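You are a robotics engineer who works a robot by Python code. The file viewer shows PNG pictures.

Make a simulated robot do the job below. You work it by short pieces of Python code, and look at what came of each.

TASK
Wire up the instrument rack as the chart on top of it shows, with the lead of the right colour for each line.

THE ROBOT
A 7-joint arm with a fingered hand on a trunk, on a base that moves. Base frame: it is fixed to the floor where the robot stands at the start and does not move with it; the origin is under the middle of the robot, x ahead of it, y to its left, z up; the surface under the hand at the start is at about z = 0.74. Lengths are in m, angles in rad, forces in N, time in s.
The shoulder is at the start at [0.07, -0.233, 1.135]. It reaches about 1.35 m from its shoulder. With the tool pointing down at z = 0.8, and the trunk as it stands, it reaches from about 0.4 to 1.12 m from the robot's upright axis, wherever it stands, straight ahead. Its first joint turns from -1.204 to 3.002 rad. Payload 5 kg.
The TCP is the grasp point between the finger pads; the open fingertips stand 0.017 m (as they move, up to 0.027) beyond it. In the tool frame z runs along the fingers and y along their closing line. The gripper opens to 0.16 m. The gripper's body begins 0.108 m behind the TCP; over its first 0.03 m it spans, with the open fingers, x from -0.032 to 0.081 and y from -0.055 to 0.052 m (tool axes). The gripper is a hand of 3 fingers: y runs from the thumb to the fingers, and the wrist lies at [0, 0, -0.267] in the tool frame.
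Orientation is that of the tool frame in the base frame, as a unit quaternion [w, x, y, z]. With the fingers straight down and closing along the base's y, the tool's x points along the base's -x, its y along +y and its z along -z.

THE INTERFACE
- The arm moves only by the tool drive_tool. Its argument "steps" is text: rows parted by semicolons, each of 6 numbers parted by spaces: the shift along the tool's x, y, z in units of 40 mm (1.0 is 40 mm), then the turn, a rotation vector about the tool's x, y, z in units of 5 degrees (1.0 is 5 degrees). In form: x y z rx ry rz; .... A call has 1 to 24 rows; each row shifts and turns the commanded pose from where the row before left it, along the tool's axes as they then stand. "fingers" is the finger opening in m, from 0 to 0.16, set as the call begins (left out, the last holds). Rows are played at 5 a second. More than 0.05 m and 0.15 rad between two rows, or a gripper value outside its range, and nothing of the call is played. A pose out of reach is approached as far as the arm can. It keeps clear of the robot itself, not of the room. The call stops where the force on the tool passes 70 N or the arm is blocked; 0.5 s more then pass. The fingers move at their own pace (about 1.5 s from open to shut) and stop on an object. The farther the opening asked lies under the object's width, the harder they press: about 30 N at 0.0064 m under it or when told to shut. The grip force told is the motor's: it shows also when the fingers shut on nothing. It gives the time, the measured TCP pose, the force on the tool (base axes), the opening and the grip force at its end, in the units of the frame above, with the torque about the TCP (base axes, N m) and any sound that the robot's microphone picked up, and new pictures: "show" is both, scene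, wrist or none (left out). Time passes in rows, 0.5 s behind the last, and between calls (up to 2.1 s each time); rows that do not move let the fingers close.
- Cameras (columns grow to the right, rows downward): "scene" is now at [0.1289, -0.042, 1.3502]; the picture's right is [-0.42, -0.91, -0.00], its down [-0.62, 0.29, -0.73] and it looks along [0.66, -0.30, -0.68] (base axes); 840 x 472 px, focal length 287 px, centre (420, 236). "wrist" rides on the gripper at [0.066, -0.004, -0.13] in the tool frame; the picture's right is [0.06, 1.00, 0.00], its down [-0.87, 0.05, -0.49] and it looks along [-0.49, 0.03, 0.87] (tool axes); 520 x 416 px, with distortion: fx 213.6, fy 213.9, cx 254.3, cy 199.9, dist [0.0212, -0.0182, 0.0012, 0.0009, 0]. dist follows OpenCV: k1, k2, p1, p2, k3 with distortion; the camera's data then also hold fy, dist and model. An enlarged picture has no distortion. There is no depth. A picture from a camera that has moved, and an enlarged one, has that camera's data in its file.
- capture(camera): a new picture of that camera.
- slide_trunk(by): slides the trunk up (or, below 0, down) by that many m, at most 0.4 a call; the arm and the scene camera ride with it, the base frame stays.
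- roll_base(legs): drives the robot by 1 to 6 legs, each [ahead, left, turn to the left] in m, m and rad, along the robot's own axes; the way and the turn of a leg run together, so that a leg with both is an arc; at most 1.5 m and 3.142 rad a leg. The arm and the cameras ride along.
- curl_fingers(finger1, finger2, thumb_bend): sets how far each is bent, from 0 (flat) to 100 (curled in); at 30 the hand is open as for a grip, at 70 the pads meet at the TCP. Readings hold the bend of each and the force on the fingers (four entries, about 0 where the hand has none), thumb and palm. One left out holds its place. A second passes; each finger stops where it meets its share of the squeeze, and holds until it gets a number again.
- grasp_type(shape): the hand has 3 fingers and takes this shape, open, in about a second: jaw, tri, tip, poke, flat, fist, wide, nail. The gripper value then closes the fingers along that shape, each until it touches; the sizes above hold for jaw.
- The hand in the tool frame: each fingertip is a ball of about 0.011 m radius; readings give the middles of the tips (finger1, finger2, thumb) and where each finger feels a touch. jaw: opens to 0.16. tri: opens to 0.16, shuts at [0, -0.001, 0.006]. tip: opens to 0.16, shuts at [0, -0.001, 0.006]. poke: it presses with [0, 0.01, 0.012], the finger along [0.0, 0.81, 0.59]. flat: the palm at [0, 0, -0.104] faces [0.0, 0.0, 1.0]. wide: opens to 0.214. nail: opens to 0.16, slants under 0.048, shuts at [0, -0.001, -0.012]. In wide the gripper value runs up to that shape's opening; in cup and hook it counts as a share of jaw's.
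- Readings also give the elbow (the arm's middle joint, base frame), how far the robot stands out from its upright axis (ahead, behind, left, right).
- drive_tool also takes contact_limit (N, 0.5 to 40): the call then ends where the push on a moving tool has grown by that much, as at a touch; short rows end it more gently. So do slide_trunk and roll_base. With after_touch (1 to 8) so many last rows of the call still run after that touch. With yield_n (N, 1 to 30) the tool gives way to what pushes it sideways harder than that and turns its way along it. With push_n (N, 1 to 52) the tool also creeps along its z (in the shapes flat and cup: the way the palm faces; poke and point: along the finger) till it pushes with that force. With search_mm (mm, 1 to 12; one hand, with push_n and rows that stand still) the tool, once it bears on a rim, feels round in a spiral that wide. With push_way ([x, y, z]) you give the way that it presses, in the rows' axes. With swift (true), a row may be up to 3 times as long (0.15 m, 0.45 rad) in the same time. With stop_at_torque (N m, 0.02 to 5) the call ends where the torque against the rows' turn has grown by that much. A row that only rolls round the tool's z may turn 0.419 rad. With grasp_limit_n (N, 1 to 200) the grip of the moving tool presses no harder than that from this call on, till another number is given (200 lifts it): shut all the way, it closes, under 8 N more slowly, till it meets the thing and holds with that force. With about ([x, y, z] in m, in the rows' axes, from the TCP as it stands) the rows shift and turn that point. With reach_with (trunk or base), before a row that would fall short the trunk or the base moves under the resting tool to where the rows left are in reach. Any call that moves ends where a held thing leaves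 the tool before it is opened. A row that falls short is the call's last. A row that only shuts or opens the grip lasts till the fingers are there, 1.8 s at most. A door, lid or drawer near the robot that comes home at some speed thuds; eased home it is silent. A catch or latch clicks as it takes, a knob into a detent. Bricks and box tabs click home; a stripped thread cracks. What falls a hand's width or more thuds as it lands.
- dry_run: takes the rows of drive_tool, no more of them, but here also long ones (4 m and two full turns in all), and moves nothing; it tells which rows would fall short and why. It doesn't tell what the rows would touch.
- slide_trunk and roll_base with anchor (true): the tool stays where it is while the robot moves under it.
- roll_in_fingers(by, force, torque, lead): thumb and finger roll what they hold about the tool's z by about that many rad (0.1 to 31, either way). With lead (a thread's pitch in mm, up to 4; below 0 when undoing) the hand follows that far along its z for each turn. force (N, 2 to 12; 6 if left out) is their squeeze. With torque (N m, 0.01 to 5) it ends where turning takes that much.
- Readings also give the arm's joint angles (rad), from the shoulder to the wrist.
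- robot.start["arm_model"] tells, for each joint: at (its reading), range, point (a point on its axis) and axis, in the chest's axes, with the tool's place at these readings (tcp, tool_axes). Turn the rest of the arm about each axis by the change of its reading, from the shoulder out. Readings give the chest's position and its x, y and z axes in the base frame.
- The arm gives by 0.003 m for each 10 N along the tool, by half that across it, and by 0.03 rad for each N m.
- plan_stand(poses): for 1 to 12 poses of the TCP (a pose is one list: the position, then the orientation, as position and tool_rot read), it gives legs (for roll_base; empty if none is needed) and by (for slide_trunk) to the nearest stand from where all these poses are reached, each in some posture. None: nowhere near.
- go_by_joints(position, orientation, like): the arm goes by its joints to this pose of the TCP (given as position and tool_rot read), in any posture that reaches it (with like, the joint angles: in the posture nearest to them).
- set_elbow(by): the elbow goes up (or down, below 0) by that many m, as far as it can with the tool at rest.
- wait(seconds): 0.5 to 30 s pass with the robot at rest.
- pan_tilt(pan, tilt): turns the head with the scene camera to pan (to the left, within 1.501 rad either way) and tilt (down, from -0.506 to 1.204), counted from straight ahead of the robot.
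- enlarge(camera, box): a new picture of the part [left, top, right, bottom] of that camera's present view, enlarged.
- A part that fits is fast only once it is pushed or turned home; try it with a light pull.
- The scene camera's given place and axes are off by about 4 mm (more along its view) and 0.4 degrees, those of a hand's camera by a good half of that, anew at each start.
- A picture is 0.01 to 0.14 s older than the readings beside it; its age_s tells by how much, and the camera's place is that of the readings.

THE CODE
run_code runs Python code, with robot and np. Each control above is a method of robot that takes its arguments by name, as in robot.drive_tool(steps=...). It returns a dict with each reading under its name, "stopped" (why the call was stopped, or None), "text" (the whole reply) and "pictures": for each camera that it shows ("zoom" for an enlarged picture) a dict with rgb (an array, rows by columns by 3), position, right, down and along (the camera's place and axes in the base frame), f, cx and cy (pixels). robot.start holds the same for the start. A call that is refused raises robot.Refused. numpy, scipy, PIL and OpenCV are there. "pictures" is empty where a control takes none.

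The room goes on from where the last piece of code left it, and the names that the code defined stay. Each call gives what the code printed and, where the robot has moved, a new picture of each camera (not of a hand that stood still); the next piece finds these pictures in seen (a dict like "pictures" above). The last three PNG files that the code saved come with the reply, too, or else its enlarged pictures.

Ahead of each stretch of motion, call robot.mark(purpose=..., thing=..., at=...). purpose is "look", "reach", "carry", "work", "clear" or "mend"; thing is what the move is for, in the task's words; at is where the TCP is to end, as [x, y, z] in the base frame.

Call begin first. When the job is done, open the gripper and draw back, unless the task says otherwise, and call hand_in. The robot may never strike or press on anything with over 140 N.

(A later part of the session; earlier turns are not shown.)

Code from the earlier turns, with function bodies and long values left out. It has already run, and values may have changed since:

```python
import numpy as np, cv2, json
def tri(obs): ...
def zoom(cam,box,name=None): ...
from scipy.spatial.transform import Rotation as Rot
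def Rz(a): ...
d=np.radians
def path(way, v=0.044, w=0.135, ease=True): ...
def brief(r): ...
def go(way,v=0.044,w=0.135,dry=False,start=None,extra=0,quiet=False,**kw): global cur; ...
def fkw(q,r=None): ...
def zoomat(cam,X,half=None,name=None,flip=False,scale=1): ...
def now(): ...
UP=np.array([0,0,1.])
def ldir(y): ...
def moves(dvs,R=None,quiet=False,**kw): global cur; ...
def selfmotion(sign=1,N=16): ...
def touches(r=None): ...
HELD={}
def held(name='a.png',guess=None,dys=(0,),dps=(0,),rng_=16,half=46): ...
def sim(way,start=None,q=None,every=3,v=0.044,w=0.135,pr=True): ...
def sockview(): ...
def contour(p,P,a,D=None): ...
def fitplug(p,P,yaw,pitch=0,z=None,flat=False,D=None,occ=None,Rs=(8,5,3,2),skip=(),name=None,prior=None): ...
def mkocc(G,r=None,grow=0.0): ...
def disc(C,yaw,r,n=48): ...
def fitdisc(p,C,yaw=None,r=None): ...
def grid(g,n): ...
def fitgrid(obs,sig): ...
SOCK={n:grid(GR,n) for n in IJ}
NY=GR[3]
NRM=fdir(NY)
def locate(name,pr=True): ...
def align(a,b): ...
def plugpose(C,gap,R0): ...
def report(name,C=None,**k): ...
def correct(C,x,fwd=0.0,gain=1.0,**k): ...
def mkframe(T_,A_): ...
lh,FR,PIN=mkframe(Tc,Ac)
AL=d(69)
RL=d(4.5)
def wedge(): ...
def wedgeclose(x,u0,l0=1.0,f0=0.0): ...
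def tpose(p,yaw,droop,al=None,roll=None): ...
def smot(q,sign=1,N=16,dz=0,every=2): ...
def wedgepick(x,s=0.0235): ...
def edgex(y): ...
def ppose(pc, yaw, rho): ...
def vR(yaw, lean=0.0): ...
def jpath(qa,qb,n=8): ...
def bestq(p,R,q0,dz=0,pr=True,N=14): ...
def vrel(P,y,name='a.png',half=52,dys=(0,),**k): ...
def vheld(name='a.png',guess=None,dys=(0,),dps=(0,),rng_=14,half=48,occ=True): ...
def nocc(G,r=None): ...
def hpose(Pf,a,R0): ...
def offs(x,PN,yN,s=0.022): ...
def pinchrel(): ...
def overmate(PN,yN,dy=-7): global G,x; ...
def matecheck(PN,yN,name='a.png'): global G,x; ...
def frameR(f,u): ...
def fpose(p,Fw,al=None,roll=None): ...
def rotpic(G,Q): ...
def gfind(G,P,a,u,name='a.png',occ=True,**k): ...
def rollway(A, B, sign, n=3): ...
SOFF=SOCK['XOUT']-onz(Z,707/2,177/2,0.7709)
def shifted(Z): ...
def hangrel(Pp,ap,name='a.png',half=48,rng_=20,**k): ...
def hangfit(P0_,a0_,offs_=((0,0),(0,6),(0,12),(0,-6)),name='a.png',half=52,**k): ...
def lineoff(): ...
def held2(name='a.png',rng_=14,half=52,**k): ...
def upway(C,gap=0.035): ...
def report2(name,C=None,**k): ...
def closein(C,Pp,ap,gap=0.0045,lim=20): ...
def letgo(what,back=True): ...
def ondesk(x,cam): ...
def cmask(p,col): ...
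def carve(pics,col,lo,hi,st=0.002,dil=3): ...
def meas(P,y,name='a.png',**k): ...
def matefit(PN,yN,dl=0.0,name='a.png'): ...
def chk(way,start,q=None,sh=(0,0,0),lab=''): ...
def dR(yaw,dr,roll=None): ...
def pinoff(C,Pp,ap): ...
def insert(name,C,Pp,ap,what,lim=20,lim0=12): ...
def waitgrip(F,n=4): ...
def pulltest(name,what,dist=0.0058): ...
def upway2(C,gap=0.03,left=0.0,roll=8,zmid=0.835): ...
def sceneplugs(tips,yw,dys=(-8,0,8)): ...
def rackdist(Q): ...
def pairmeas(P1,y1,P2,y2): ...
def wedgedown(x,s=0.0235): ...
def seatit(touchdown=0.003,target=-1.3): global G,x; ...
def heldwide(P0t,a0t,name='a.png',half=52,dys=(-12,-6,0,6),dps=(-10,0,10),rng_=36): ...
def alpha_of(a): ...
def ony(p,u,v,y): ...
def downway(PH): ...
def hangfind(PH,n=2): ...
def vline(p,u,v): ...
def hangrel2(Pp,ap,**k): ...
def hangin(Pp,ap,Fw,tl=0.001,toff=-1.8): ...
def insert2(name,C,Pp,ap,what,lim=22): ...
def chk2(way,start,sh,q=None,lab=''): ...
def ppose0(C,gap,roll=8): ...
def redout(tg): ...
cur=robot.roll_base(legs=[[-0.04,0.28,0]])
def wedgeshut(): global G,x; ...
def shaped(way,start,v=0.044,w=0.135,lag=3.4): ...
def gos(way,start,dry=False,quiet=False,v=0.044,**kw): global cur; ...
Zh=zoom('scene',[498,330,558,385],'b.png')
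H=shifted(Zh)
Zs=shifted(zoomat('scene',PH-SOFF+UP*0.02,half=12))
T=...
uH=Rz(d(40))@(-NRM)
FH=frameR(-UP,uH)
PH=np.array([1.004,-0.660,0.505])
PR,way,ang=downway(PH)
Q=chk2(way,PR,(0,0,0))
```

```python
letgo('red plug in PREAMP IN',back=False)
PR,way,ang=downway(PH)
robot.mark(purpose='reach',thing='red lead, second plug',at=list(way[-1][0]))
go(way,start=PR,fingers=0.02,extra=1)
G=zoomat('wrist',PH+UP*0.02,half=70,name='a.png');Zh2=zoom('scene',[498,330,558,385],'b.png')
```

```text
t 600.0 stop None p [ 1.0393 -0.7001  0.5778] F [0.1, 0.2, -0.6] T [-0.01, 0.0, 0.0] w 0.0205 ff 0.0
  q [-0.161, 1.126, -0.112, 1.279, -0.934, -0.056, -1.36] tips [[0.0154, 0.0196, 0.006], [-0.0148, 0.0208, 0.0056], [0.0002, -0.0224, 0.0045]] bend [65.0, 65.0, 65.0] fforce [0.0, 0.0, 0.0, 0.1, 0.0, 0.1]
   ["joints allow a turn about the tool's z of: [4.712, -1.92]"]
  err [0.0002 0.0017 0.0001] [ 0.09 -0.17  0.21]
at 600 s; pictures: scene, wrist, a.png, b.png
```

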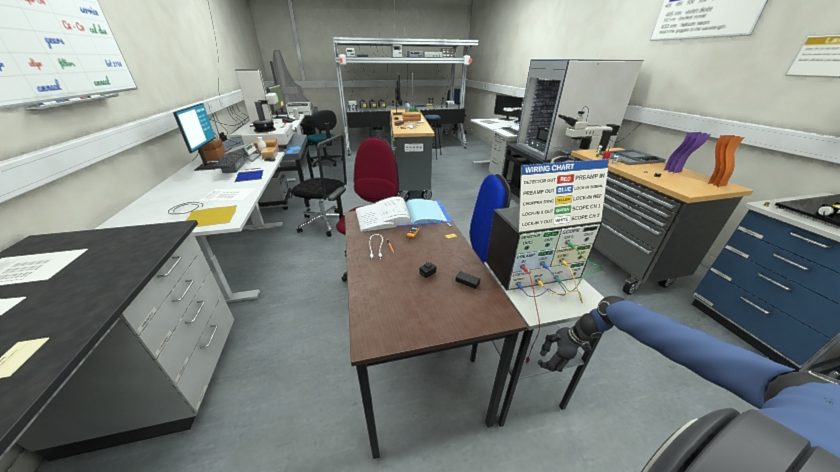

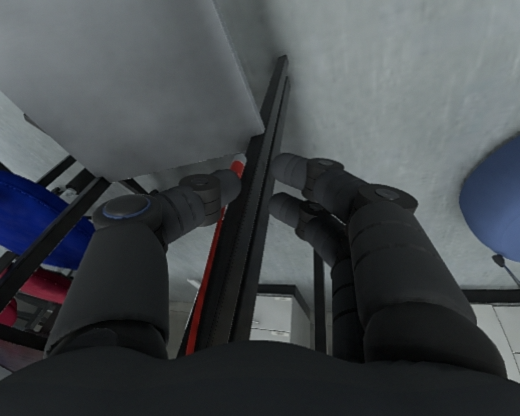

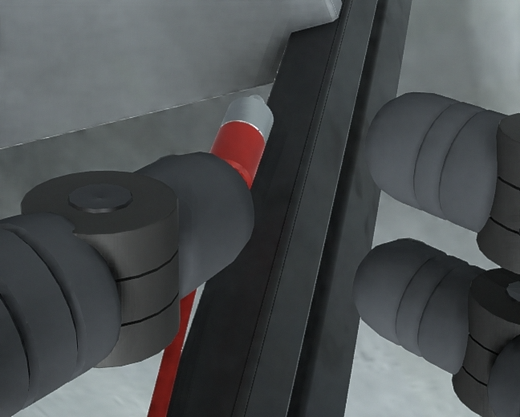

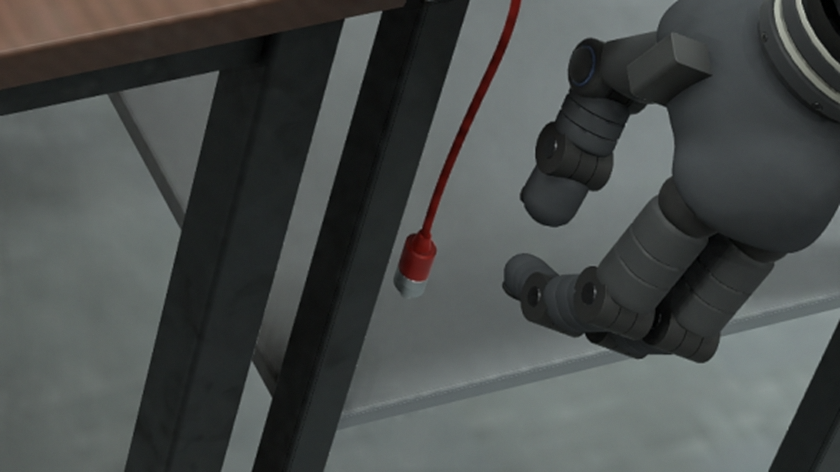

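```python
H=shifted(Zh2)
T2,e=tri([(H,414,271),(G,241,137)]);print('collar',T2,e)
for (u,v),(u2,v2) in (((333,20),(461,20)),((240,400),(335,440))):
    o1,d1=vline(G,u,v);o2,d2=vline(H,u2,v2);t=np.linalg.solve(np.c_[d1,-d2],o2-o1);print('leg corner',o1+d1*t[0])
Pp,ap=hangfind(T2-UP*0.012)
```

```text
collar [ 1.0115 -0.6504  0.4989] [array([0.6, 2. ]), array([-2.4,  1.3])]
leg corner [ 0.9886 -0.6552]
leg corner [ 0.9862 -0.657 ]
[ 1.0114 -0.6518  0.4884] [ 0.0016 -0.0205 -0.9998] (2.61, 0.17, 97)
[ 1.0115 -0.652   0.4888] [-0.0021 -0.0186 -0.9998] (2.6, 0.06, 97)
at 600 s; pictures: a.png
```

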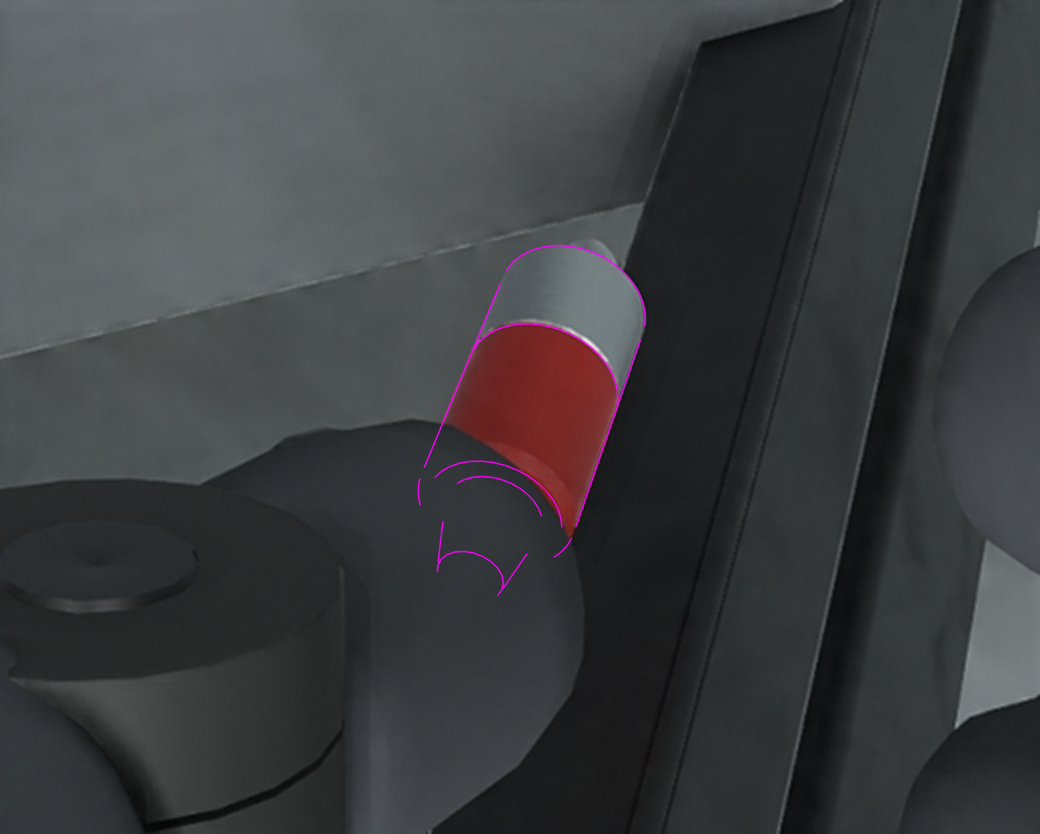

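```python
def handspheres(tips):
    t=np.array(tips);S_=[]
    for k,(dv,b,r) in enumerate((([0,.017,-.021],[.015,.042,-.104],.0115),([0,.017,-.021],[-.015,.042,-.104],.0115),([0,-.0145,-.022],[0,-.042,-.11],.0135))):
        kn=t[k]+dv;mid=kn+np.array([0,np.sign(dv[1])*0.012,-0.022])
        for a_,b_ in ((t[k],kn),(kn,mid),(mid,np.array(b))):
            for s_ in np.linspace(0,1,4):S_.append((a_+(b_-a_)*s_,r if a_ is t[k] else r+0.002,'f%d'%k))
    for y in (-.022,0,.022):
        for z in (-.125,-.14):S_.append((np.array([0,y,z]),.036,'body'))
    for z in (-.17,-.19,-.21):S_.append((np.array([0,0,z]),.042,'flange'))
    S_.append((np.array([0,0,-.267]),.06,'wrist'));return S_
Mx=np.array([-ldir(NY),NRM,UP])
def boxd(X,o,lo,hi):
    v=Mx@(X-o);return np.linalg.norm(v-np.clip(v,lo,hi))
def clear(tg,tips):
    leg={};sh={}
    for c,r,n in handspheres(tips):
        X=tg[0]+tg[1]@c
        leg[n]=min(leg.get(n,9),boxd(X,np.array([0.987,-0.657,0]),[-0.1,0,0],[0,0.03,0.72])-r)
        sh[n]=min(sh.get(n,9),boxd(X,np.array([1.2,-0.672,0]),[-0.9,0,0.718],[0.16,0.4,0.739])-r)
    a=min(leg,key=leg.get);b=min(sh,key=sh.get);return 'leg %s %.1f | shelf %s %.1f'%(a,leg[a]*1e3,b,sh[b]*1e3)
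tips0=[[0.0147,0.0192,0.0059],[-0.0151,0.0185,0.0068],[-0.0002,-0.0206,0.0047]]
def leanframe(rot,lean):
    F0=frameR(-UP,Rz(d(rot))@(-NRM));return Rot.from_rotvec(-ldir(NY)*d(lean)).as_matrix()@F0,F0
for rot in (35,45,55,65):
    for lean in (0,6,10):
        Fl,F0=leanframe(rot,lean);tg=fpose(Pp+F0@[-0.0245,0.001,0.001],Fl)
        print(rot,lean,clear(tg,tips0),np.round(alpha_of(tg[1].T@ap),1))
print('blue was',clear(fpose(np.array([1.0047,-0.674,0.4514])+leanframe(25,0)[1]@[-0.0245,0.002,0.001],leanframe(25,0)[0]),tips0))
```

```text
35 0 leg f1 -2.1 | shelf flange 15.9 [68.  -0.5]
35 6 leg f1 -2.2 | shelf flange 35.8 [62.8 -3.6]
35 10 leg f1 -2.3 | shelf flange 49.0 [59.4 -5.6]
45 0 leg f1 1.1 | shelf flange 6.0 [68.1 -0.7]
45 6 leg f1 1.0 | shelf flange 26.7 [63.5 -4.6]
45 10 leg f1 0.9 | shelf flange 39.7 [60.5 -7.1]
55 0 leg f1 4.4 | shelf wrist -6.6 [68.2 -0.8]
55 6 leg f1 4.3 | shelf wrist 15.1 [64.4 -5.4]
55 10 leg f1 4.2 | shelf flange 29.1 [61.8 -8.5]
65 0 leg f1 7.7 | shelf wrist -20.3 [68.4 -0.9]
65 6 leg f1 7.5 | shelf wrist -0.2 [65.4 -6.2]
65 10 leg f1 7.4 | shelf wrist 14.8 [63.4 -9.6]
blue was leg f1 11.9 | shelf wrist 47.0
at 600 s; pictures: none, as the robot has not moved
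```

```python
import inspect
from PIL import Image
s=robot.capture(camera='scene')['pictures']['scene'];w=robot.capture(camera='wrist')['pictures']['wrist']
Image.fromarray(s['rgb']).resize((1680,944)).save('s.png');Image.fromarray(w['rgb']).resize((1040,832)).save('w.png')
```

```text
at 600 s; pictures: s.png, w.png
```

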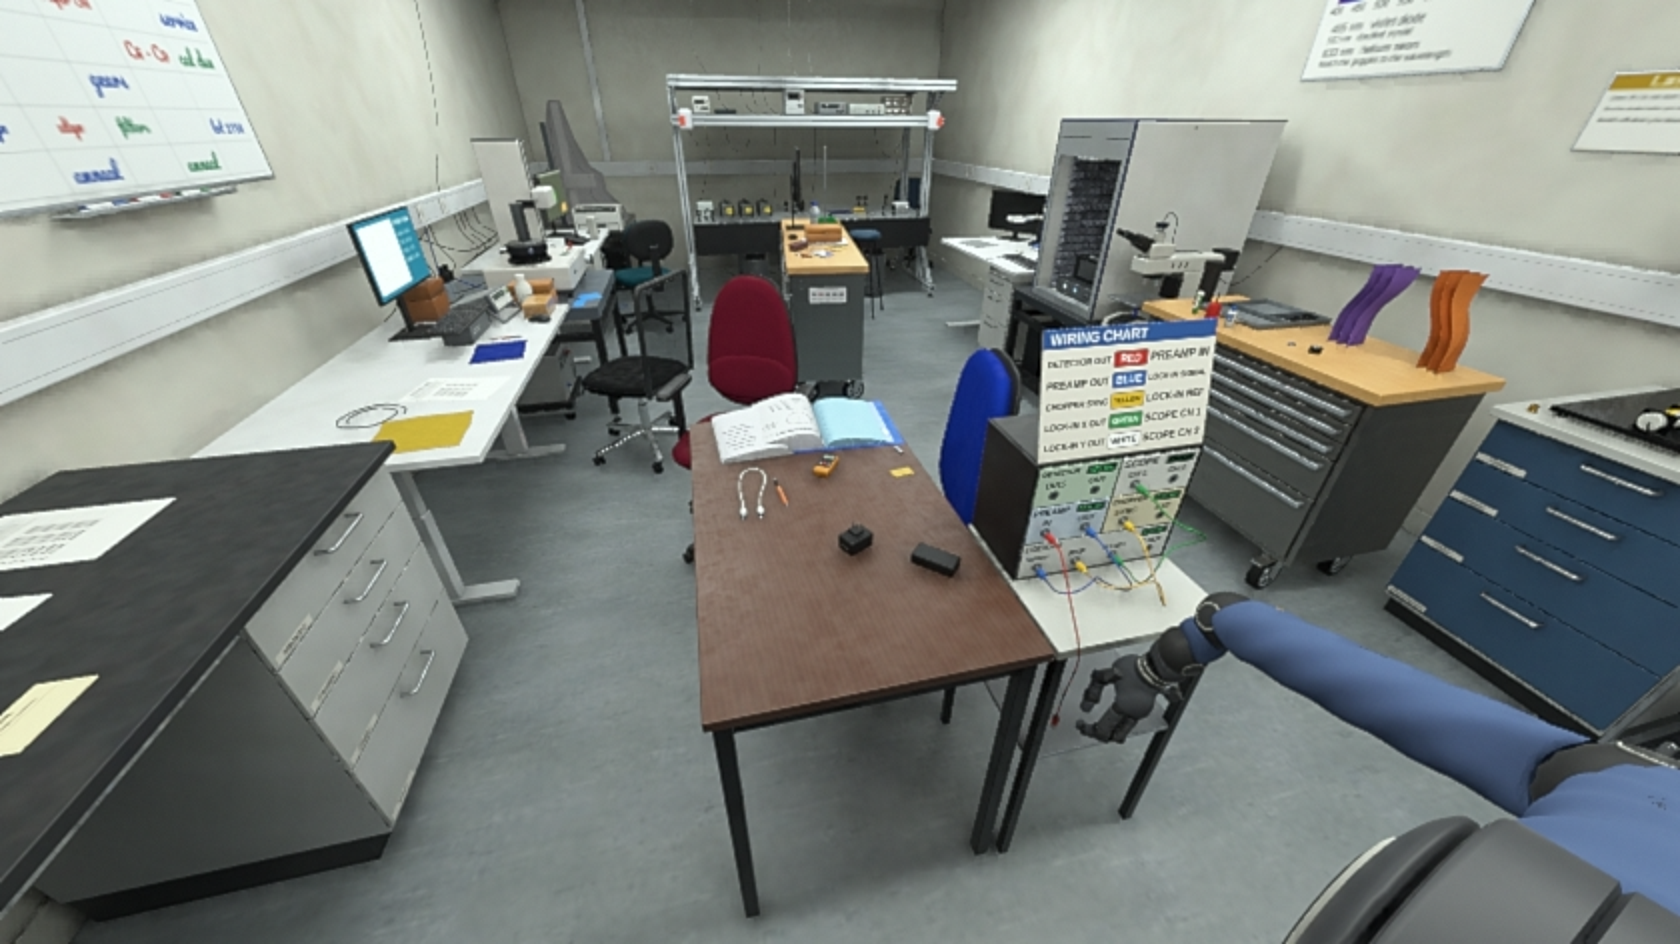

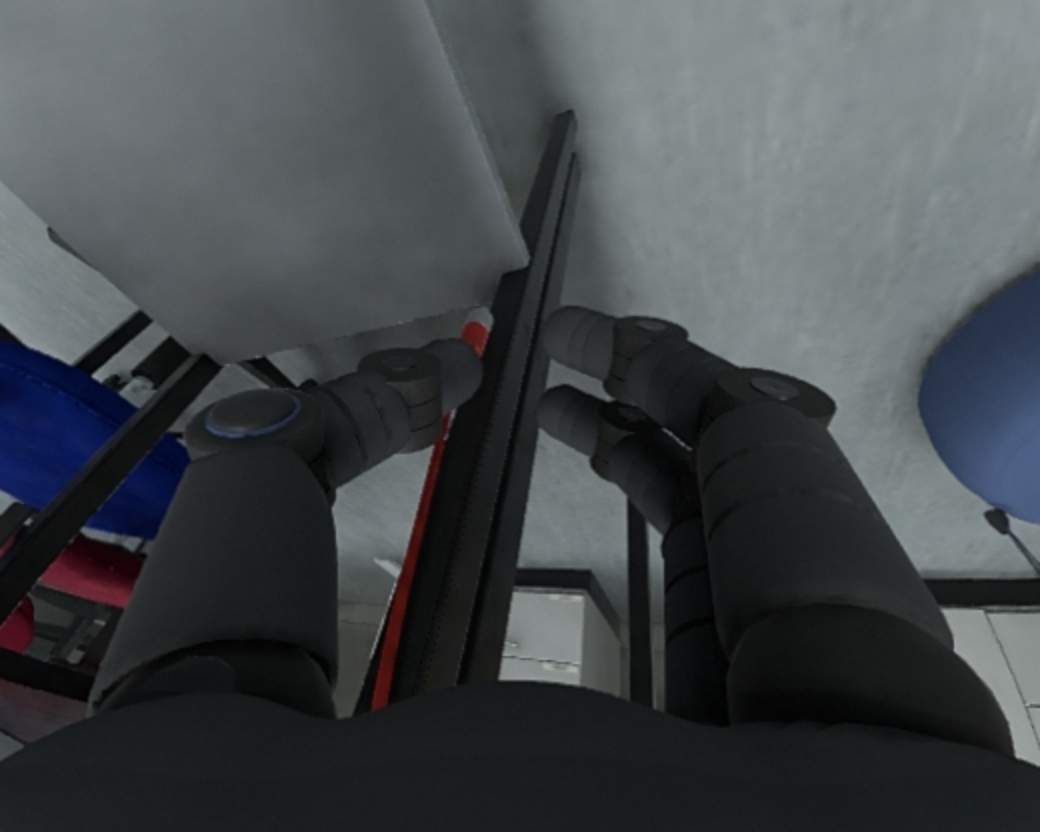

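```python
print(Pp,ap,cur['fingertips'],cur['opening'] if 'opening' in cur else cur.keys())
print(np.degrees(AL),np.degrees(RL),PIN)
tips=np.array(cur['fingertips']);tips2=tips.copy();tips2[:2,1]-=0.00175;tips2[2,1]+=0.00175
for rot,lean in [(52,6),(55,6),(55,8),(58,8),(60,8),(60,10)]:
    Fl,F0=leanframe(rot,lean);tg=fpose(Pp+F0@[-0.0245,0.001,0.001],Fl)
    a=FR.T@tg[1].T@ap
    print(rot,lean,clear(tg,tips2),'alpha %.1f side %.1f'%(np.degrees(np.arctan2(a[2],-a[0])),np.degrees(np.arcsin(a[1]))), clear(fpose(Pp+F0@[-0.031,0.001,0.014],Fl),tips2))
```

```text
[ 1.0114 -0.6519  0.4886] [-0.0003 -0.0195 -0.9998] [[0.0154, 0.0196, 0.006], [-0.0148, 0.0208, 0.0056], [0.0002, -0.0224, 0.0045]] dict_keys(['stopped', 'text', 'time', 'position', 'tool_rot', 'contact_force', 'wrist_torque', 'width', 'finger_force', 'shape', 'bend', 'finger forces', 'fingertips', 'joint angles', 'elbow', "joints allow a turn about the tool's z of", 'trunk travel left (down, up)', 'robot x, y, heading', 'stands out', 'chest position', 'chest axes', 'head pan, tilt', 'pictures'])
69.0 4.5 [-0.0078  0.0001  0.0056]
52 6 leg f1 4.2 | shelf flange 19.0 alpha 64.1 side -5.2 leg f1 17.2 | shelf flange 24.1
55 6 leg f1 5.2 | shelf wrist 15.1 alpha 64.4 side -5.4 leg f1 18.2 | shelf flange 20.2
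55 8 leg f1 5.2 | shelf flange 22.3 alpha 63.1 side -7.0 leg f1 18.2 | shelf flange 26.6
58 8 leg f1 6.2 | shelf wrist 18.2 alpha 63.5 side -7.3 leg f1 19.2 | shelf flange 22.6
60 8 leg f1 6.8 | shelf wrist 15.1 alpha 63.8 side -7.5 leg f1 19.8 | shelf flange 19.9
60 10 leg f1 6.8 | shelf flange 22.7 alpha 62.6 side -9.1 leg f1 19.8 | shelf flange 26.3
at 600 s; pictures: none, as the robot has not moved
```

```python
Fl,F0=leanframe(55,6.5);FH=F0
PR=now();tg=fpose(Pp+F0@[-0.031,0.001,0.014],Fl)
mid=fpose(Pp+F0@[-0.05,0.001,0.03],Fl)
Q=chk2([mid,tg],PR,(0,0,0))
ps,Rs=path([PR,mid,tg],0.02,0.1)
print([clear((p,R),tips) for p,R in zip(ps,Rs)])
robot.mark(purpose='reach',thing='second plug of the red lead',at=list(tg[0]))
go([mid,tg],start=PR,v=0.018,w=0.09,extra=1,fingers=0.0165)
Pp,ap,Fw=hangrel2(Pp,ap)
```

```text
short 0.000 elbow r 0.71 margins [1.04 1.44 2.26 0.99 0.54 1.94 1.23] end [ 0.06  1.03 -0.3   1.03 -0.9   0.05 -1.77]
['leg f1 47.1 | shelf body 19.9', 'leg f1 44.9 | shelf body 17.4', 'leg f1 41.2 | shelf body 14.0', 'leg f1 37.7 | shelf body 14.9', 'leg f1 34.3 | shelf body 19.8', 'leg f1 24.0 | shelf flange 22.1', 'leg f1 19.0 | shelf flange 21.8']
t 601.5 stop None p [ 1.0328 -0.6624  0.5197] F [-0.9, -0.5, 0.4] T [0.0, 0.0, 0.0] w 0.0147 ff 0.1
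  q [0.052, 1.047, -0.302, 1.052, -0.894, 0.049, -1.749] tips [[0.015, 0.0191, 0.0069], [-0.0147, 0.0189, 0.0077], [0.0001, -0.02, 0.005]] bend [66.0, 66.0, 66.0] fforce [0.0, 0.1, 0.0, 0.1, 0.0, 0.1]
   ["joints allow a turn about the tool's z of: [6.283, -1.571]"]
  err [ 0.001   0.0003 -0.0024] [-0.37  0.09 -0.15]
plug [ 1.0113 -0.6526  0.4879] [-0.013 -0.011 -1.   ] (4.24, 0.03, 155) | pinch rel front f,l,u [-29.7   1.6  13.5] alpha 65.1 side -5.8
plug above thumb-finger2 line by -13.4 mm; s of tips [16.  25.1 33.1] dist [39.6 23.9 25.1]
at 602 s; pictures: scene, wrist, a.png
```

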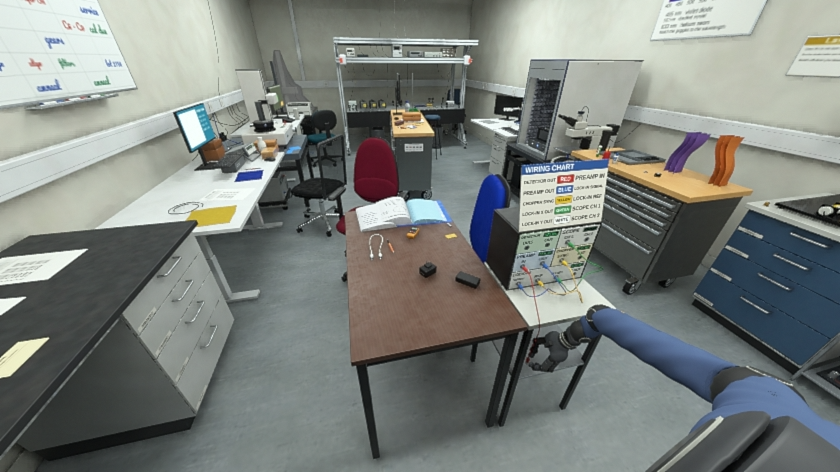

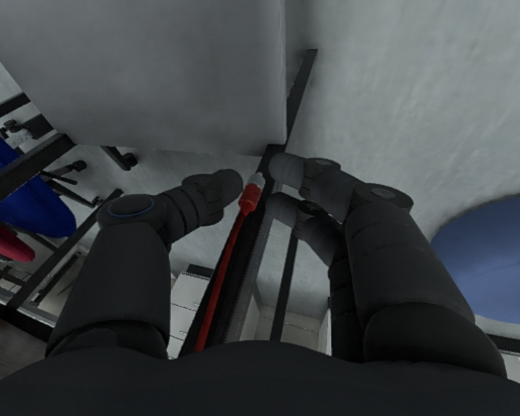

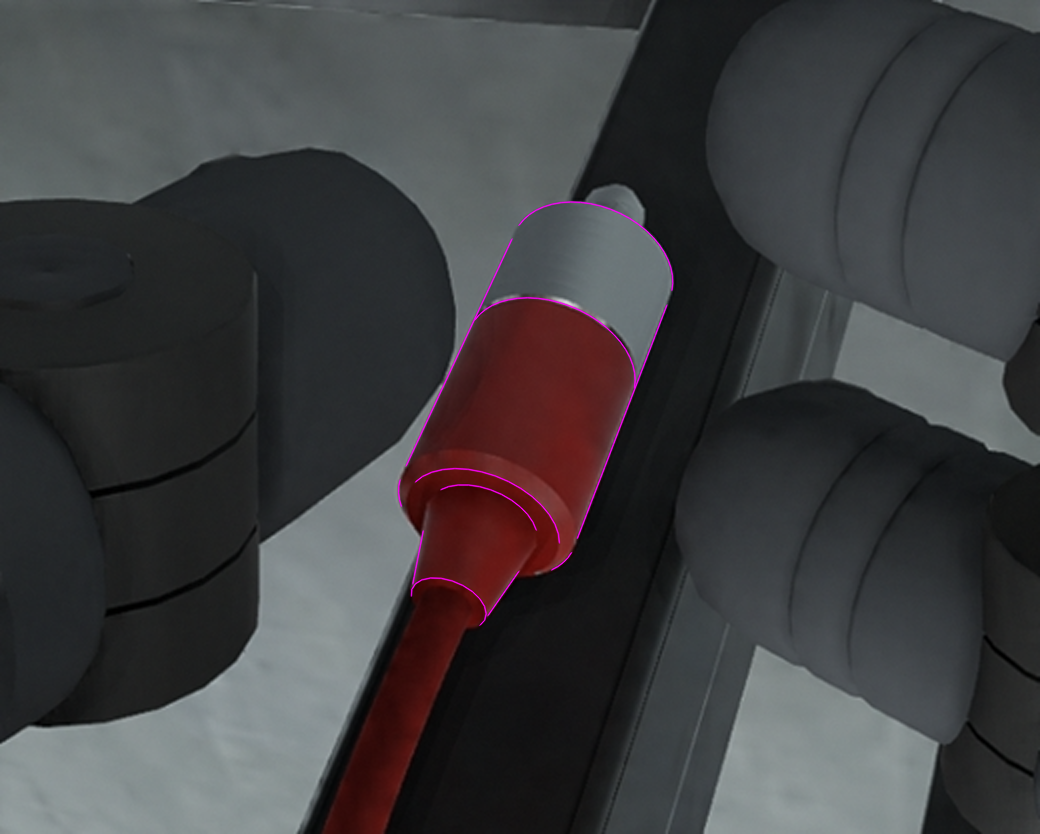

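```python
Pp,ap,Fw=hangin(Pp,ap,Fw);brief(cur)
```

```text
[None, None, None]
plug [ 1.0126 -0.6512  0.49  ] [-0.016 -0.01  -1.   ] (4.29, 0.16, 160) | pinch rel front f,l,u [-23.8   1.8   3.5] alpha 65.2 side -5.9
plug above thumb-finger2 line by -3.6 mm; s of tips [10.1 19.2 27.2] dist [29.6 18.6 23. ]
t 602.8 stop None p [ 1.0246 -0.656   0.5141] F [-0.8, 0.2, 0.0] T [0.01, 0.0, 0.01] w 0.0147 ff 0.0
  q [0.075, 1.033, -0.316, 1.038, -0.892, 0.038, -1.754] tips [[0.015, 0.0191, 0.0069], [-0.0147, 0.0189, 0.0077], [0.0001, -0.02, 0.005]] bend [66.0, 66.0, 66.0] fforce [0.0, 0.1, 0.0, 0.0, 0.0, 0.0]
   ["joints allow a turn about the tool's z of: [6.283, -1.571]"]
at 603 s; pictures: scene, wrist, a.png
```

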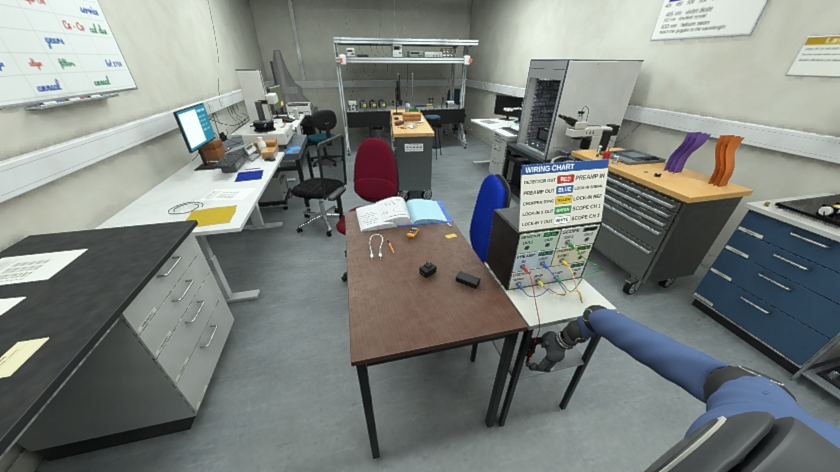

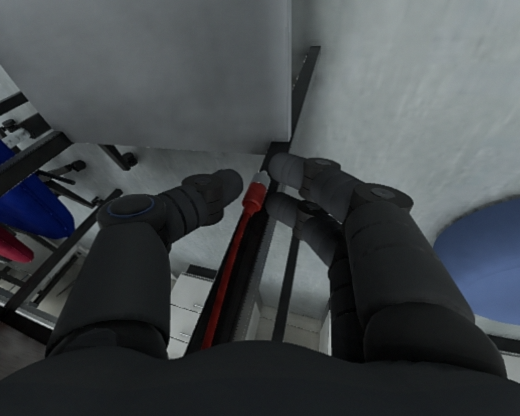

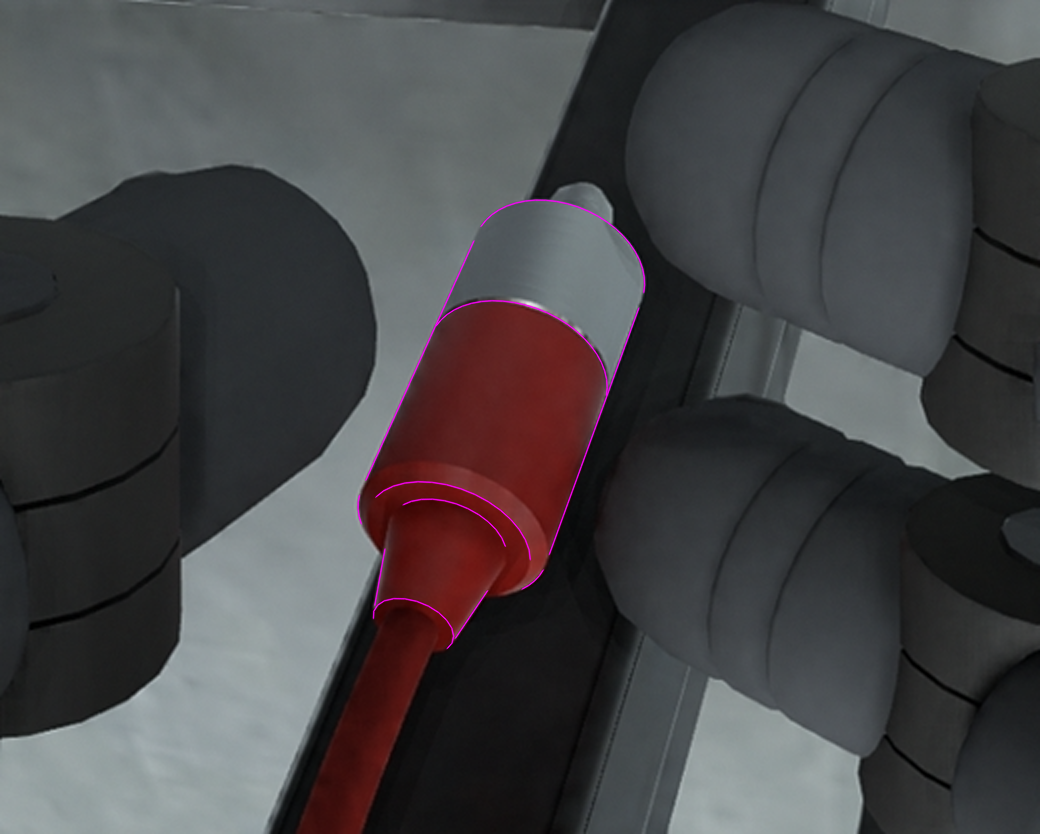

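```python
dv=Fw@np.array([-0.0004,-0.001,-0.002])
moves([dv*0.6,dv*0.4,0*UP],quiet=True);print(touches(),cur['contact_force'])
Pp,ap,Fw=hangrel2(Pp,ap)
```

```text
[None, None, None] [0.2, 0.0, -0.7]
plug [ 1.0112 -0.6524  0.4882] [-0.017 -0.011 -1.   ] (4.16, 0.06, 159) | pinch rel front f,l,u [-24.4   0.8   0.9] alpha 65.2 side -5.9
plug above thumb-finger2 line by -0.8 mm; s of tips [10.7 19.7 27.8] dist [27.1 18.9 22. ]
at 604 s; pictures: scene, wrist, a.png
```

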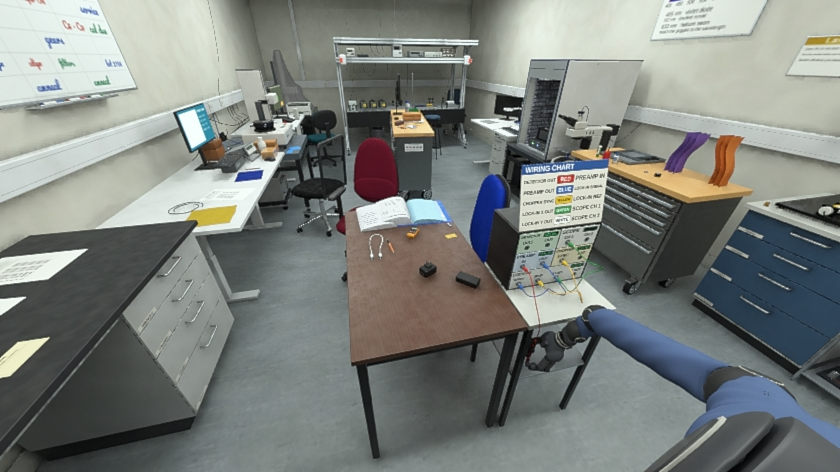

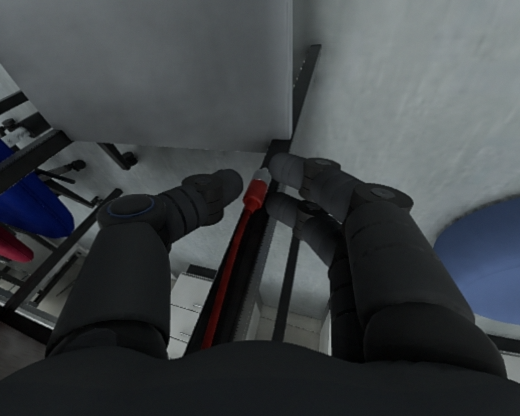

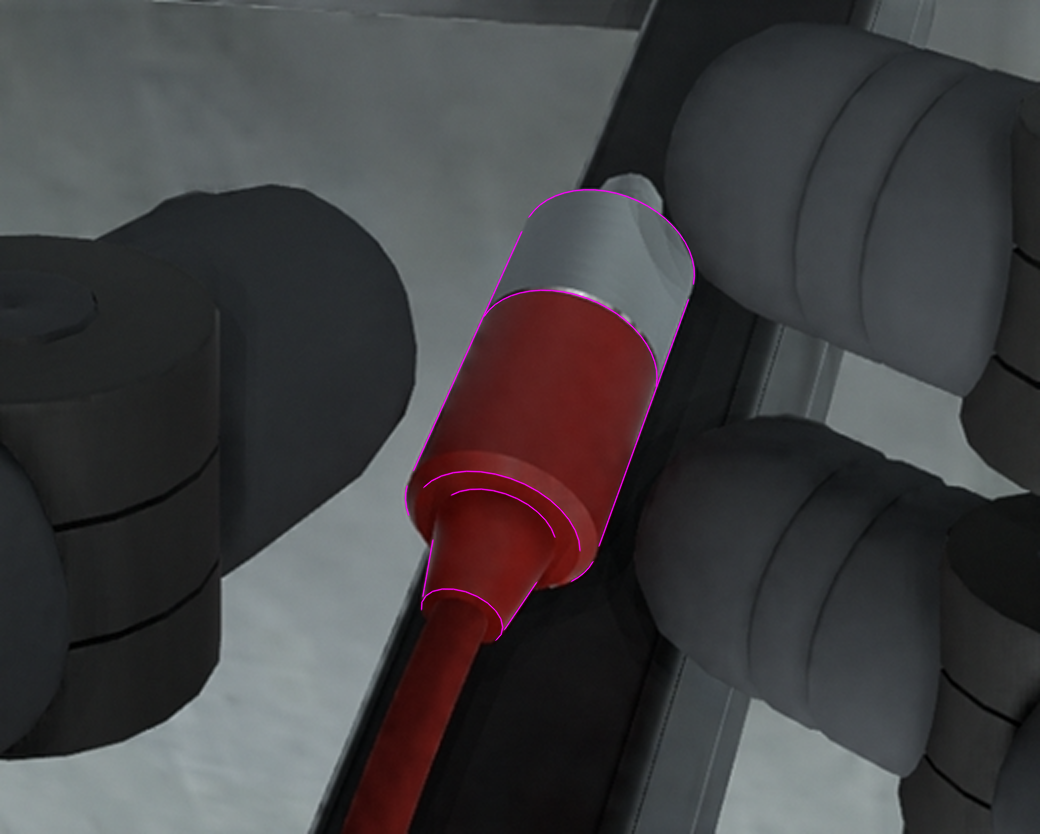

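```python
moves([0*UP]*3,fingers=0,grasp_limit_n=6,quiet=True);print(cur['finger_force'],cur['width'],touches())
held2(rng_=24,name='b.png')
if -3<lineoff()<1.5 and cur['width']>0.004:
    moves([0*UP]*2,fingers=0,grasp_limit_n=14,quiet=True);print(cur['finger_force'],cur['width'],touches())
    held2(rng_=20)
```

```text
5.8 0.0028 [None, [-0.0113, 0.0082, 0.0067], [-0.0052, -0.0042, 0.0045]]
held P [-4.9 10.8 31.8] alpha 63.9 side -7.1 (1.63, 0.38, 84) chord 14.0, its middle over the axis 4.8
plug above thumb-finger2 line by -5.1 mm; s of tips [18.4 24.4 30.1] dist [28.5 11.9 21.3]
at 605 s; pictures: scene, wrist, b.png
```

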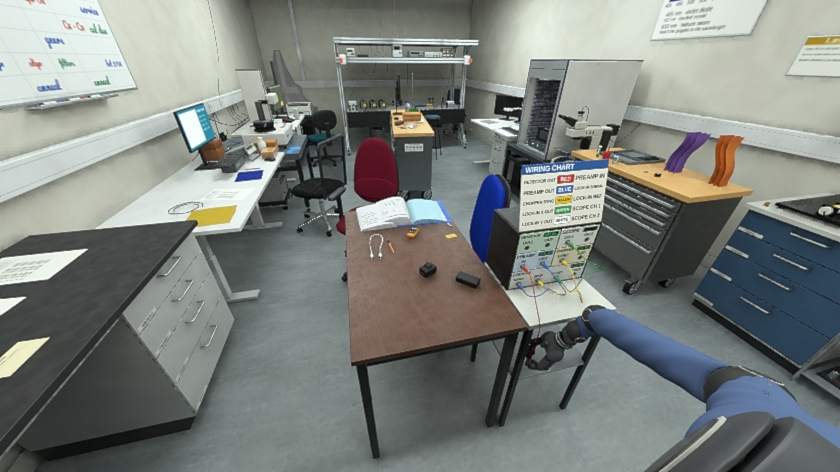

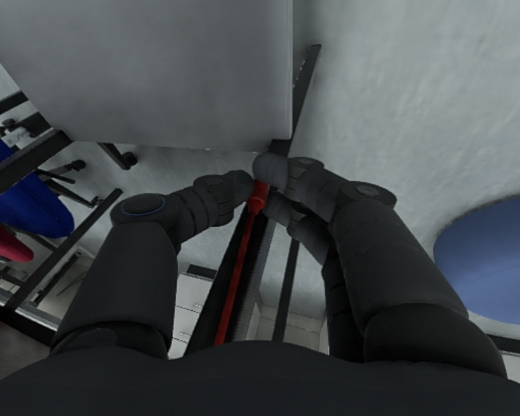

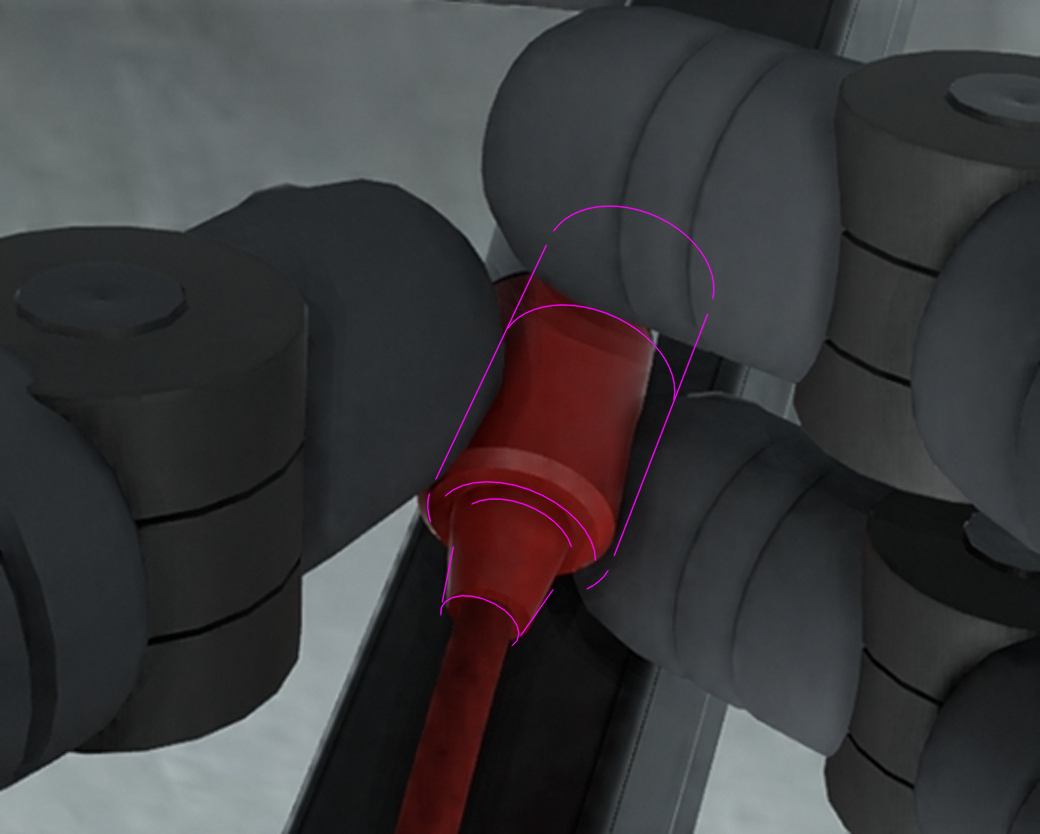

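```python
P0t=np.array([-0.002,0.005,0.029]);
a0=FR@np.array([-np.cos(d(65)),0,np.sin(d(65))])
print(HELD['P'],HELD['a'],a0)
for i in range(2):
    heldwide(P0t,a0,dys=(-8,-4,0,4,8),dps=(-6,0,6));print(lineoff())
```

```text
[-0.0049  0.0108  0.0318] [0.3322 0.2965 0.8954] [0.3831 0.1821 0.9056]
held P [ 0.9  6.9 27.3] alpha 64.8 side 0.0 (2.48, 0.19, 87)
plug above thumb-finger2 line by -0.2 mm; s of tips [14.5 23.1 24.8] dist [22.4 14.  17.8]
-0.15563515813503576
held P [ 0.9  6.9 27.3] alpha 64.8 side 0.0 (2.49, 0.18, 87)
plug above thumb-finger2 line by -0.2 mm; s of tips [14.5 23.1 24.8] dist [22.4 14.  17.8]
-0.16607120522833635
at 605 s; pictures: a.png
```

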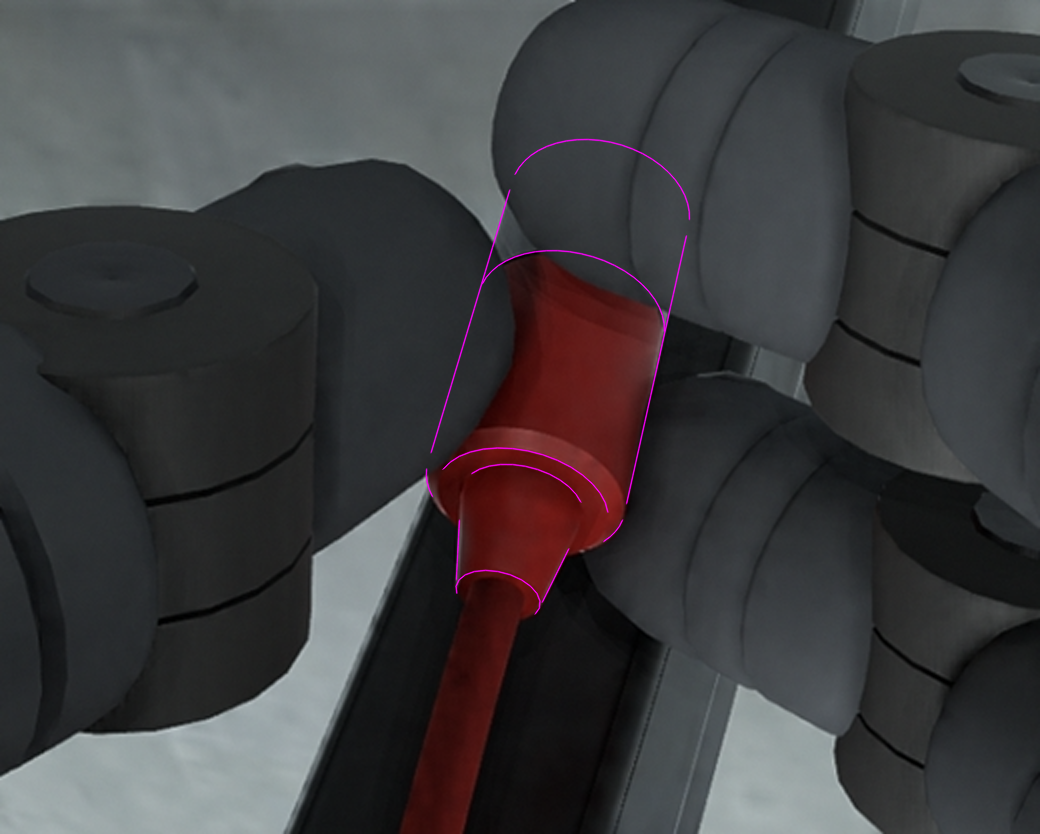

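```python
moves([0*UP]*2,fingers=0,grasp_limit_n=14,quiet=True);print(cur['finger_force'],cur['width'],touches())
held2(rng_=16)
PR,way=upway2(SOCK['DETOUT'],left=0.02)
print(PR[0]);[print(p.round(3),R[:,2].round(2),R[:,0].round(2)) for p,R in way]
Q=chk2(way,PR,(0,0,0));print(rackdist(Q))
ps,Rs=path([PR]+way,0.03,0.1)
tp=np.array(cur['fingertips'])
for p,R in list(zip(ps,Rs))[:14]:print(p.round(3),clear((p,R),tp))
```

```text
13.8 0.0021 [None, [-0.0109, 0.0092, 0.0071], [-0.0039, -0.0037, 0.0047]]
held P [ 0.7  7.  27.2] alpha 65.7 side 0.5 (2.06, 0.12, 65) chord 14.9, its middle over the axis 0.5
plug above thumb-finger2 line by -0.5 mm; s of tips [17.7 23.  24.3] dist [22.8 13.7 16.5]
[ 1.0218 -0.6551  0.515 ]
[ 1.025 -0.72   0.605] [-0.25  0.41 -0.88] [ 0.87 -0.29 -0.39]
[ 1.039 -0.748  0.725] [-0.16  0.64 -0.75] [-0.18 -0.76 -0.62]
[ 1.06  -0.695  0.859] [-0.05  0.83 -0.55] [-0.99  0.03  0.14]
[ 1.088 -0.587  0.959] [ 0.02  0.91 -0.41] [-0.41  0.38  0.83]
[ 1.112 -0.534  0.959] [ 0.02  0.91 -0.41] [-0.3   0.4   0.87]
 short 0.000 elbow r 0.57 margins [0.46 1.   1.62 0.7  0.41 1.55 1.01] end [ 0.01  0.64  0.85  1.6  -1.   -0.46  2.  ]
(np.float64(0.289), 9)
[ 1.022 -0.655  0.515] leg f1 3.7 | shelf wrist 16.7
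[ 1.022 -0.665  0.528] leg f1 9.7 | shelf flange 24.7
[ 1.023 -0.684  0.551] leg f1 25.0 | shelf body 25.0
[ 1.024 -0.702  0.575] leg f2 37.2 | shelf body 35.0
[ 1.025 -0.718  0.6  ] leg f2 50.1 | shelf f2 47.5
[ 1.026 -0.724  0.617] leg f2 56.0 | shelf f2 50.4
[ 1.027 -0.728  0.629] leg f2 60.7 | shelf f2 52.1
[ 1.028 -0.731  0.641] leg f1 63.7 | shelf f2 54.7
[ 1.029 -0.735  0.651] leg f1 65.3 | shelf f2 56.2
[ 1.03  -0.738  0.66 ] leg f1 66.6 | shelf f2 59.4
[ 1.031 -0.74   0.669] leg f1 67.6 | shelf f2 63.6
[ 1.032 -0.742  0.677] leg f1 68.4 | shelf f2 66.7
[ 1.033 -0.744  0.685] leg f1 69.1 | shelf f1 67.4
[ 1.035 -0.746  0.693] leg f1 69.6 | shelf f1 64.3
at 605 s; pictures: scene, wrist, a.png
```

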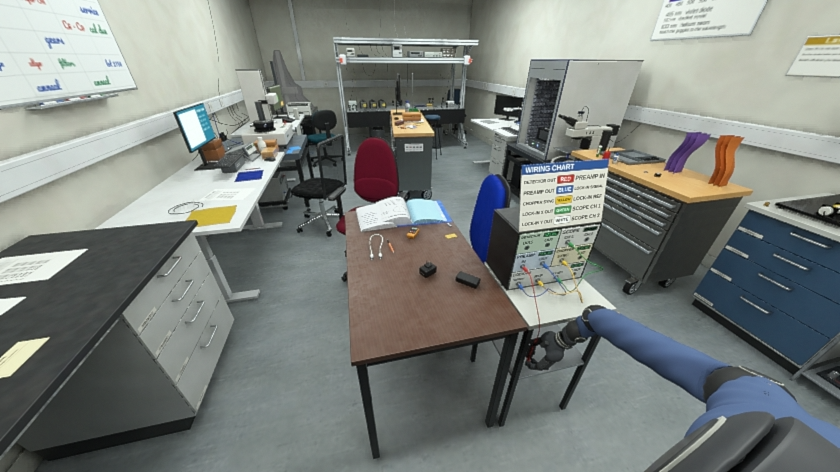

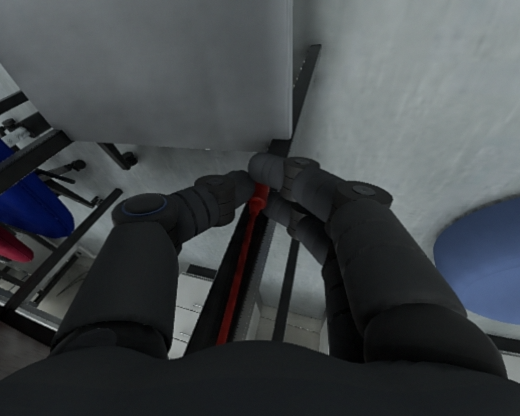

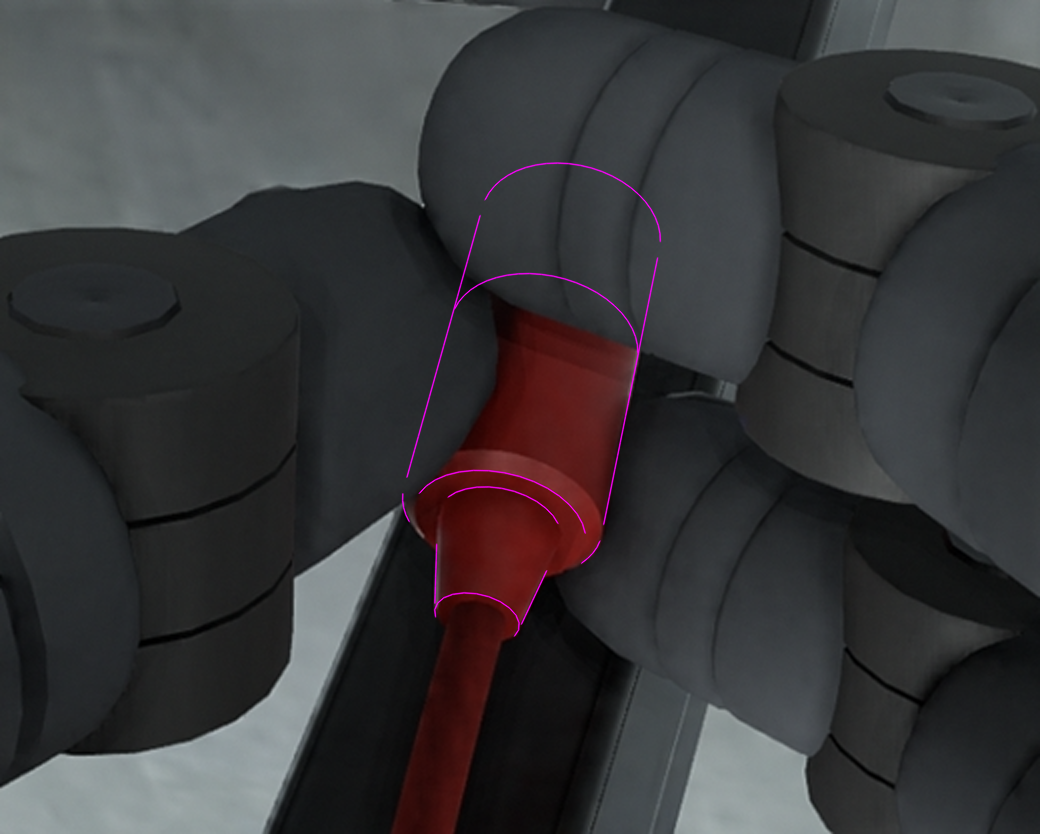

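```python
way[0]=(way[0][0]+np.array([0.012,0,0]),way[0][1]);way[1]=(way[1][0]+np.array([0.008,0,0]),way[1][1])
go(way,start=PR,dry=True)
robot.mark(purpose='carry',thing='second plug of the red lead to DETECTOR OUT',at=list(way[-1][0]))
go(way,start=PR,extra=1)
C,Pp,ap=report2('DETOUT')
```

```text
34 rows: every row is in reach
fingertips at the last pose, as now bent (base frame): [[1.109, -0.525, 0.973], [1.13, -0.532, 0.949], [1.101, -0.531, 0.956]]
t 613.5 stop None p [ 1.1111 -0.5357  0.9611] F [-0.3, 0.2, 0.5] T [-0.01, 0.0, -0.02] w 0.001 ff 14.5
  q [0.026, 0.621, 0.876, 1.614, -1.028, -0.483, 1.981] tips [[0.0151, 0.0027, 0.0026], [-0.0148, 0.016, 0.0076], [-0.0002, -0.0111, 0.0038]] bend [73.0, 67.0, 71.0] fforce [0.1, 10.7, 0.0, 0.0, 11.8, 0.0]
   ['touch: [-, [-0.0109, 0.0094, 0.0067], [-0.0044, -0.0034, 0.0044]]', "joints allow a turn about the tool's z of: [1.222, -5.76]"]
  err [-0.0006 -0.0021  0.0016] [ 0.17 -0.26 -0.01]
sockets seen ['BIAS', 'CH2'] shift mm [-0.  -0.1  0.7] worst 0.5
held P [ 0.3  7.4 28.9] alpha 65.8 side 2.9 (2.41, 0.06, 61) chord 14.5, its middle over the axis 1.3
plug above thumb-finger2 line by -1.1 mm; s of tips [18.6 24.2 25.4] dist [24.2 13.  18.1]
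pin tip rel socket: in -21.1 left 1.0 up -0.4 mm; yaw err 2.4 pitch 0.5
at 614 s; pictures: scene, wrist, a.png
```

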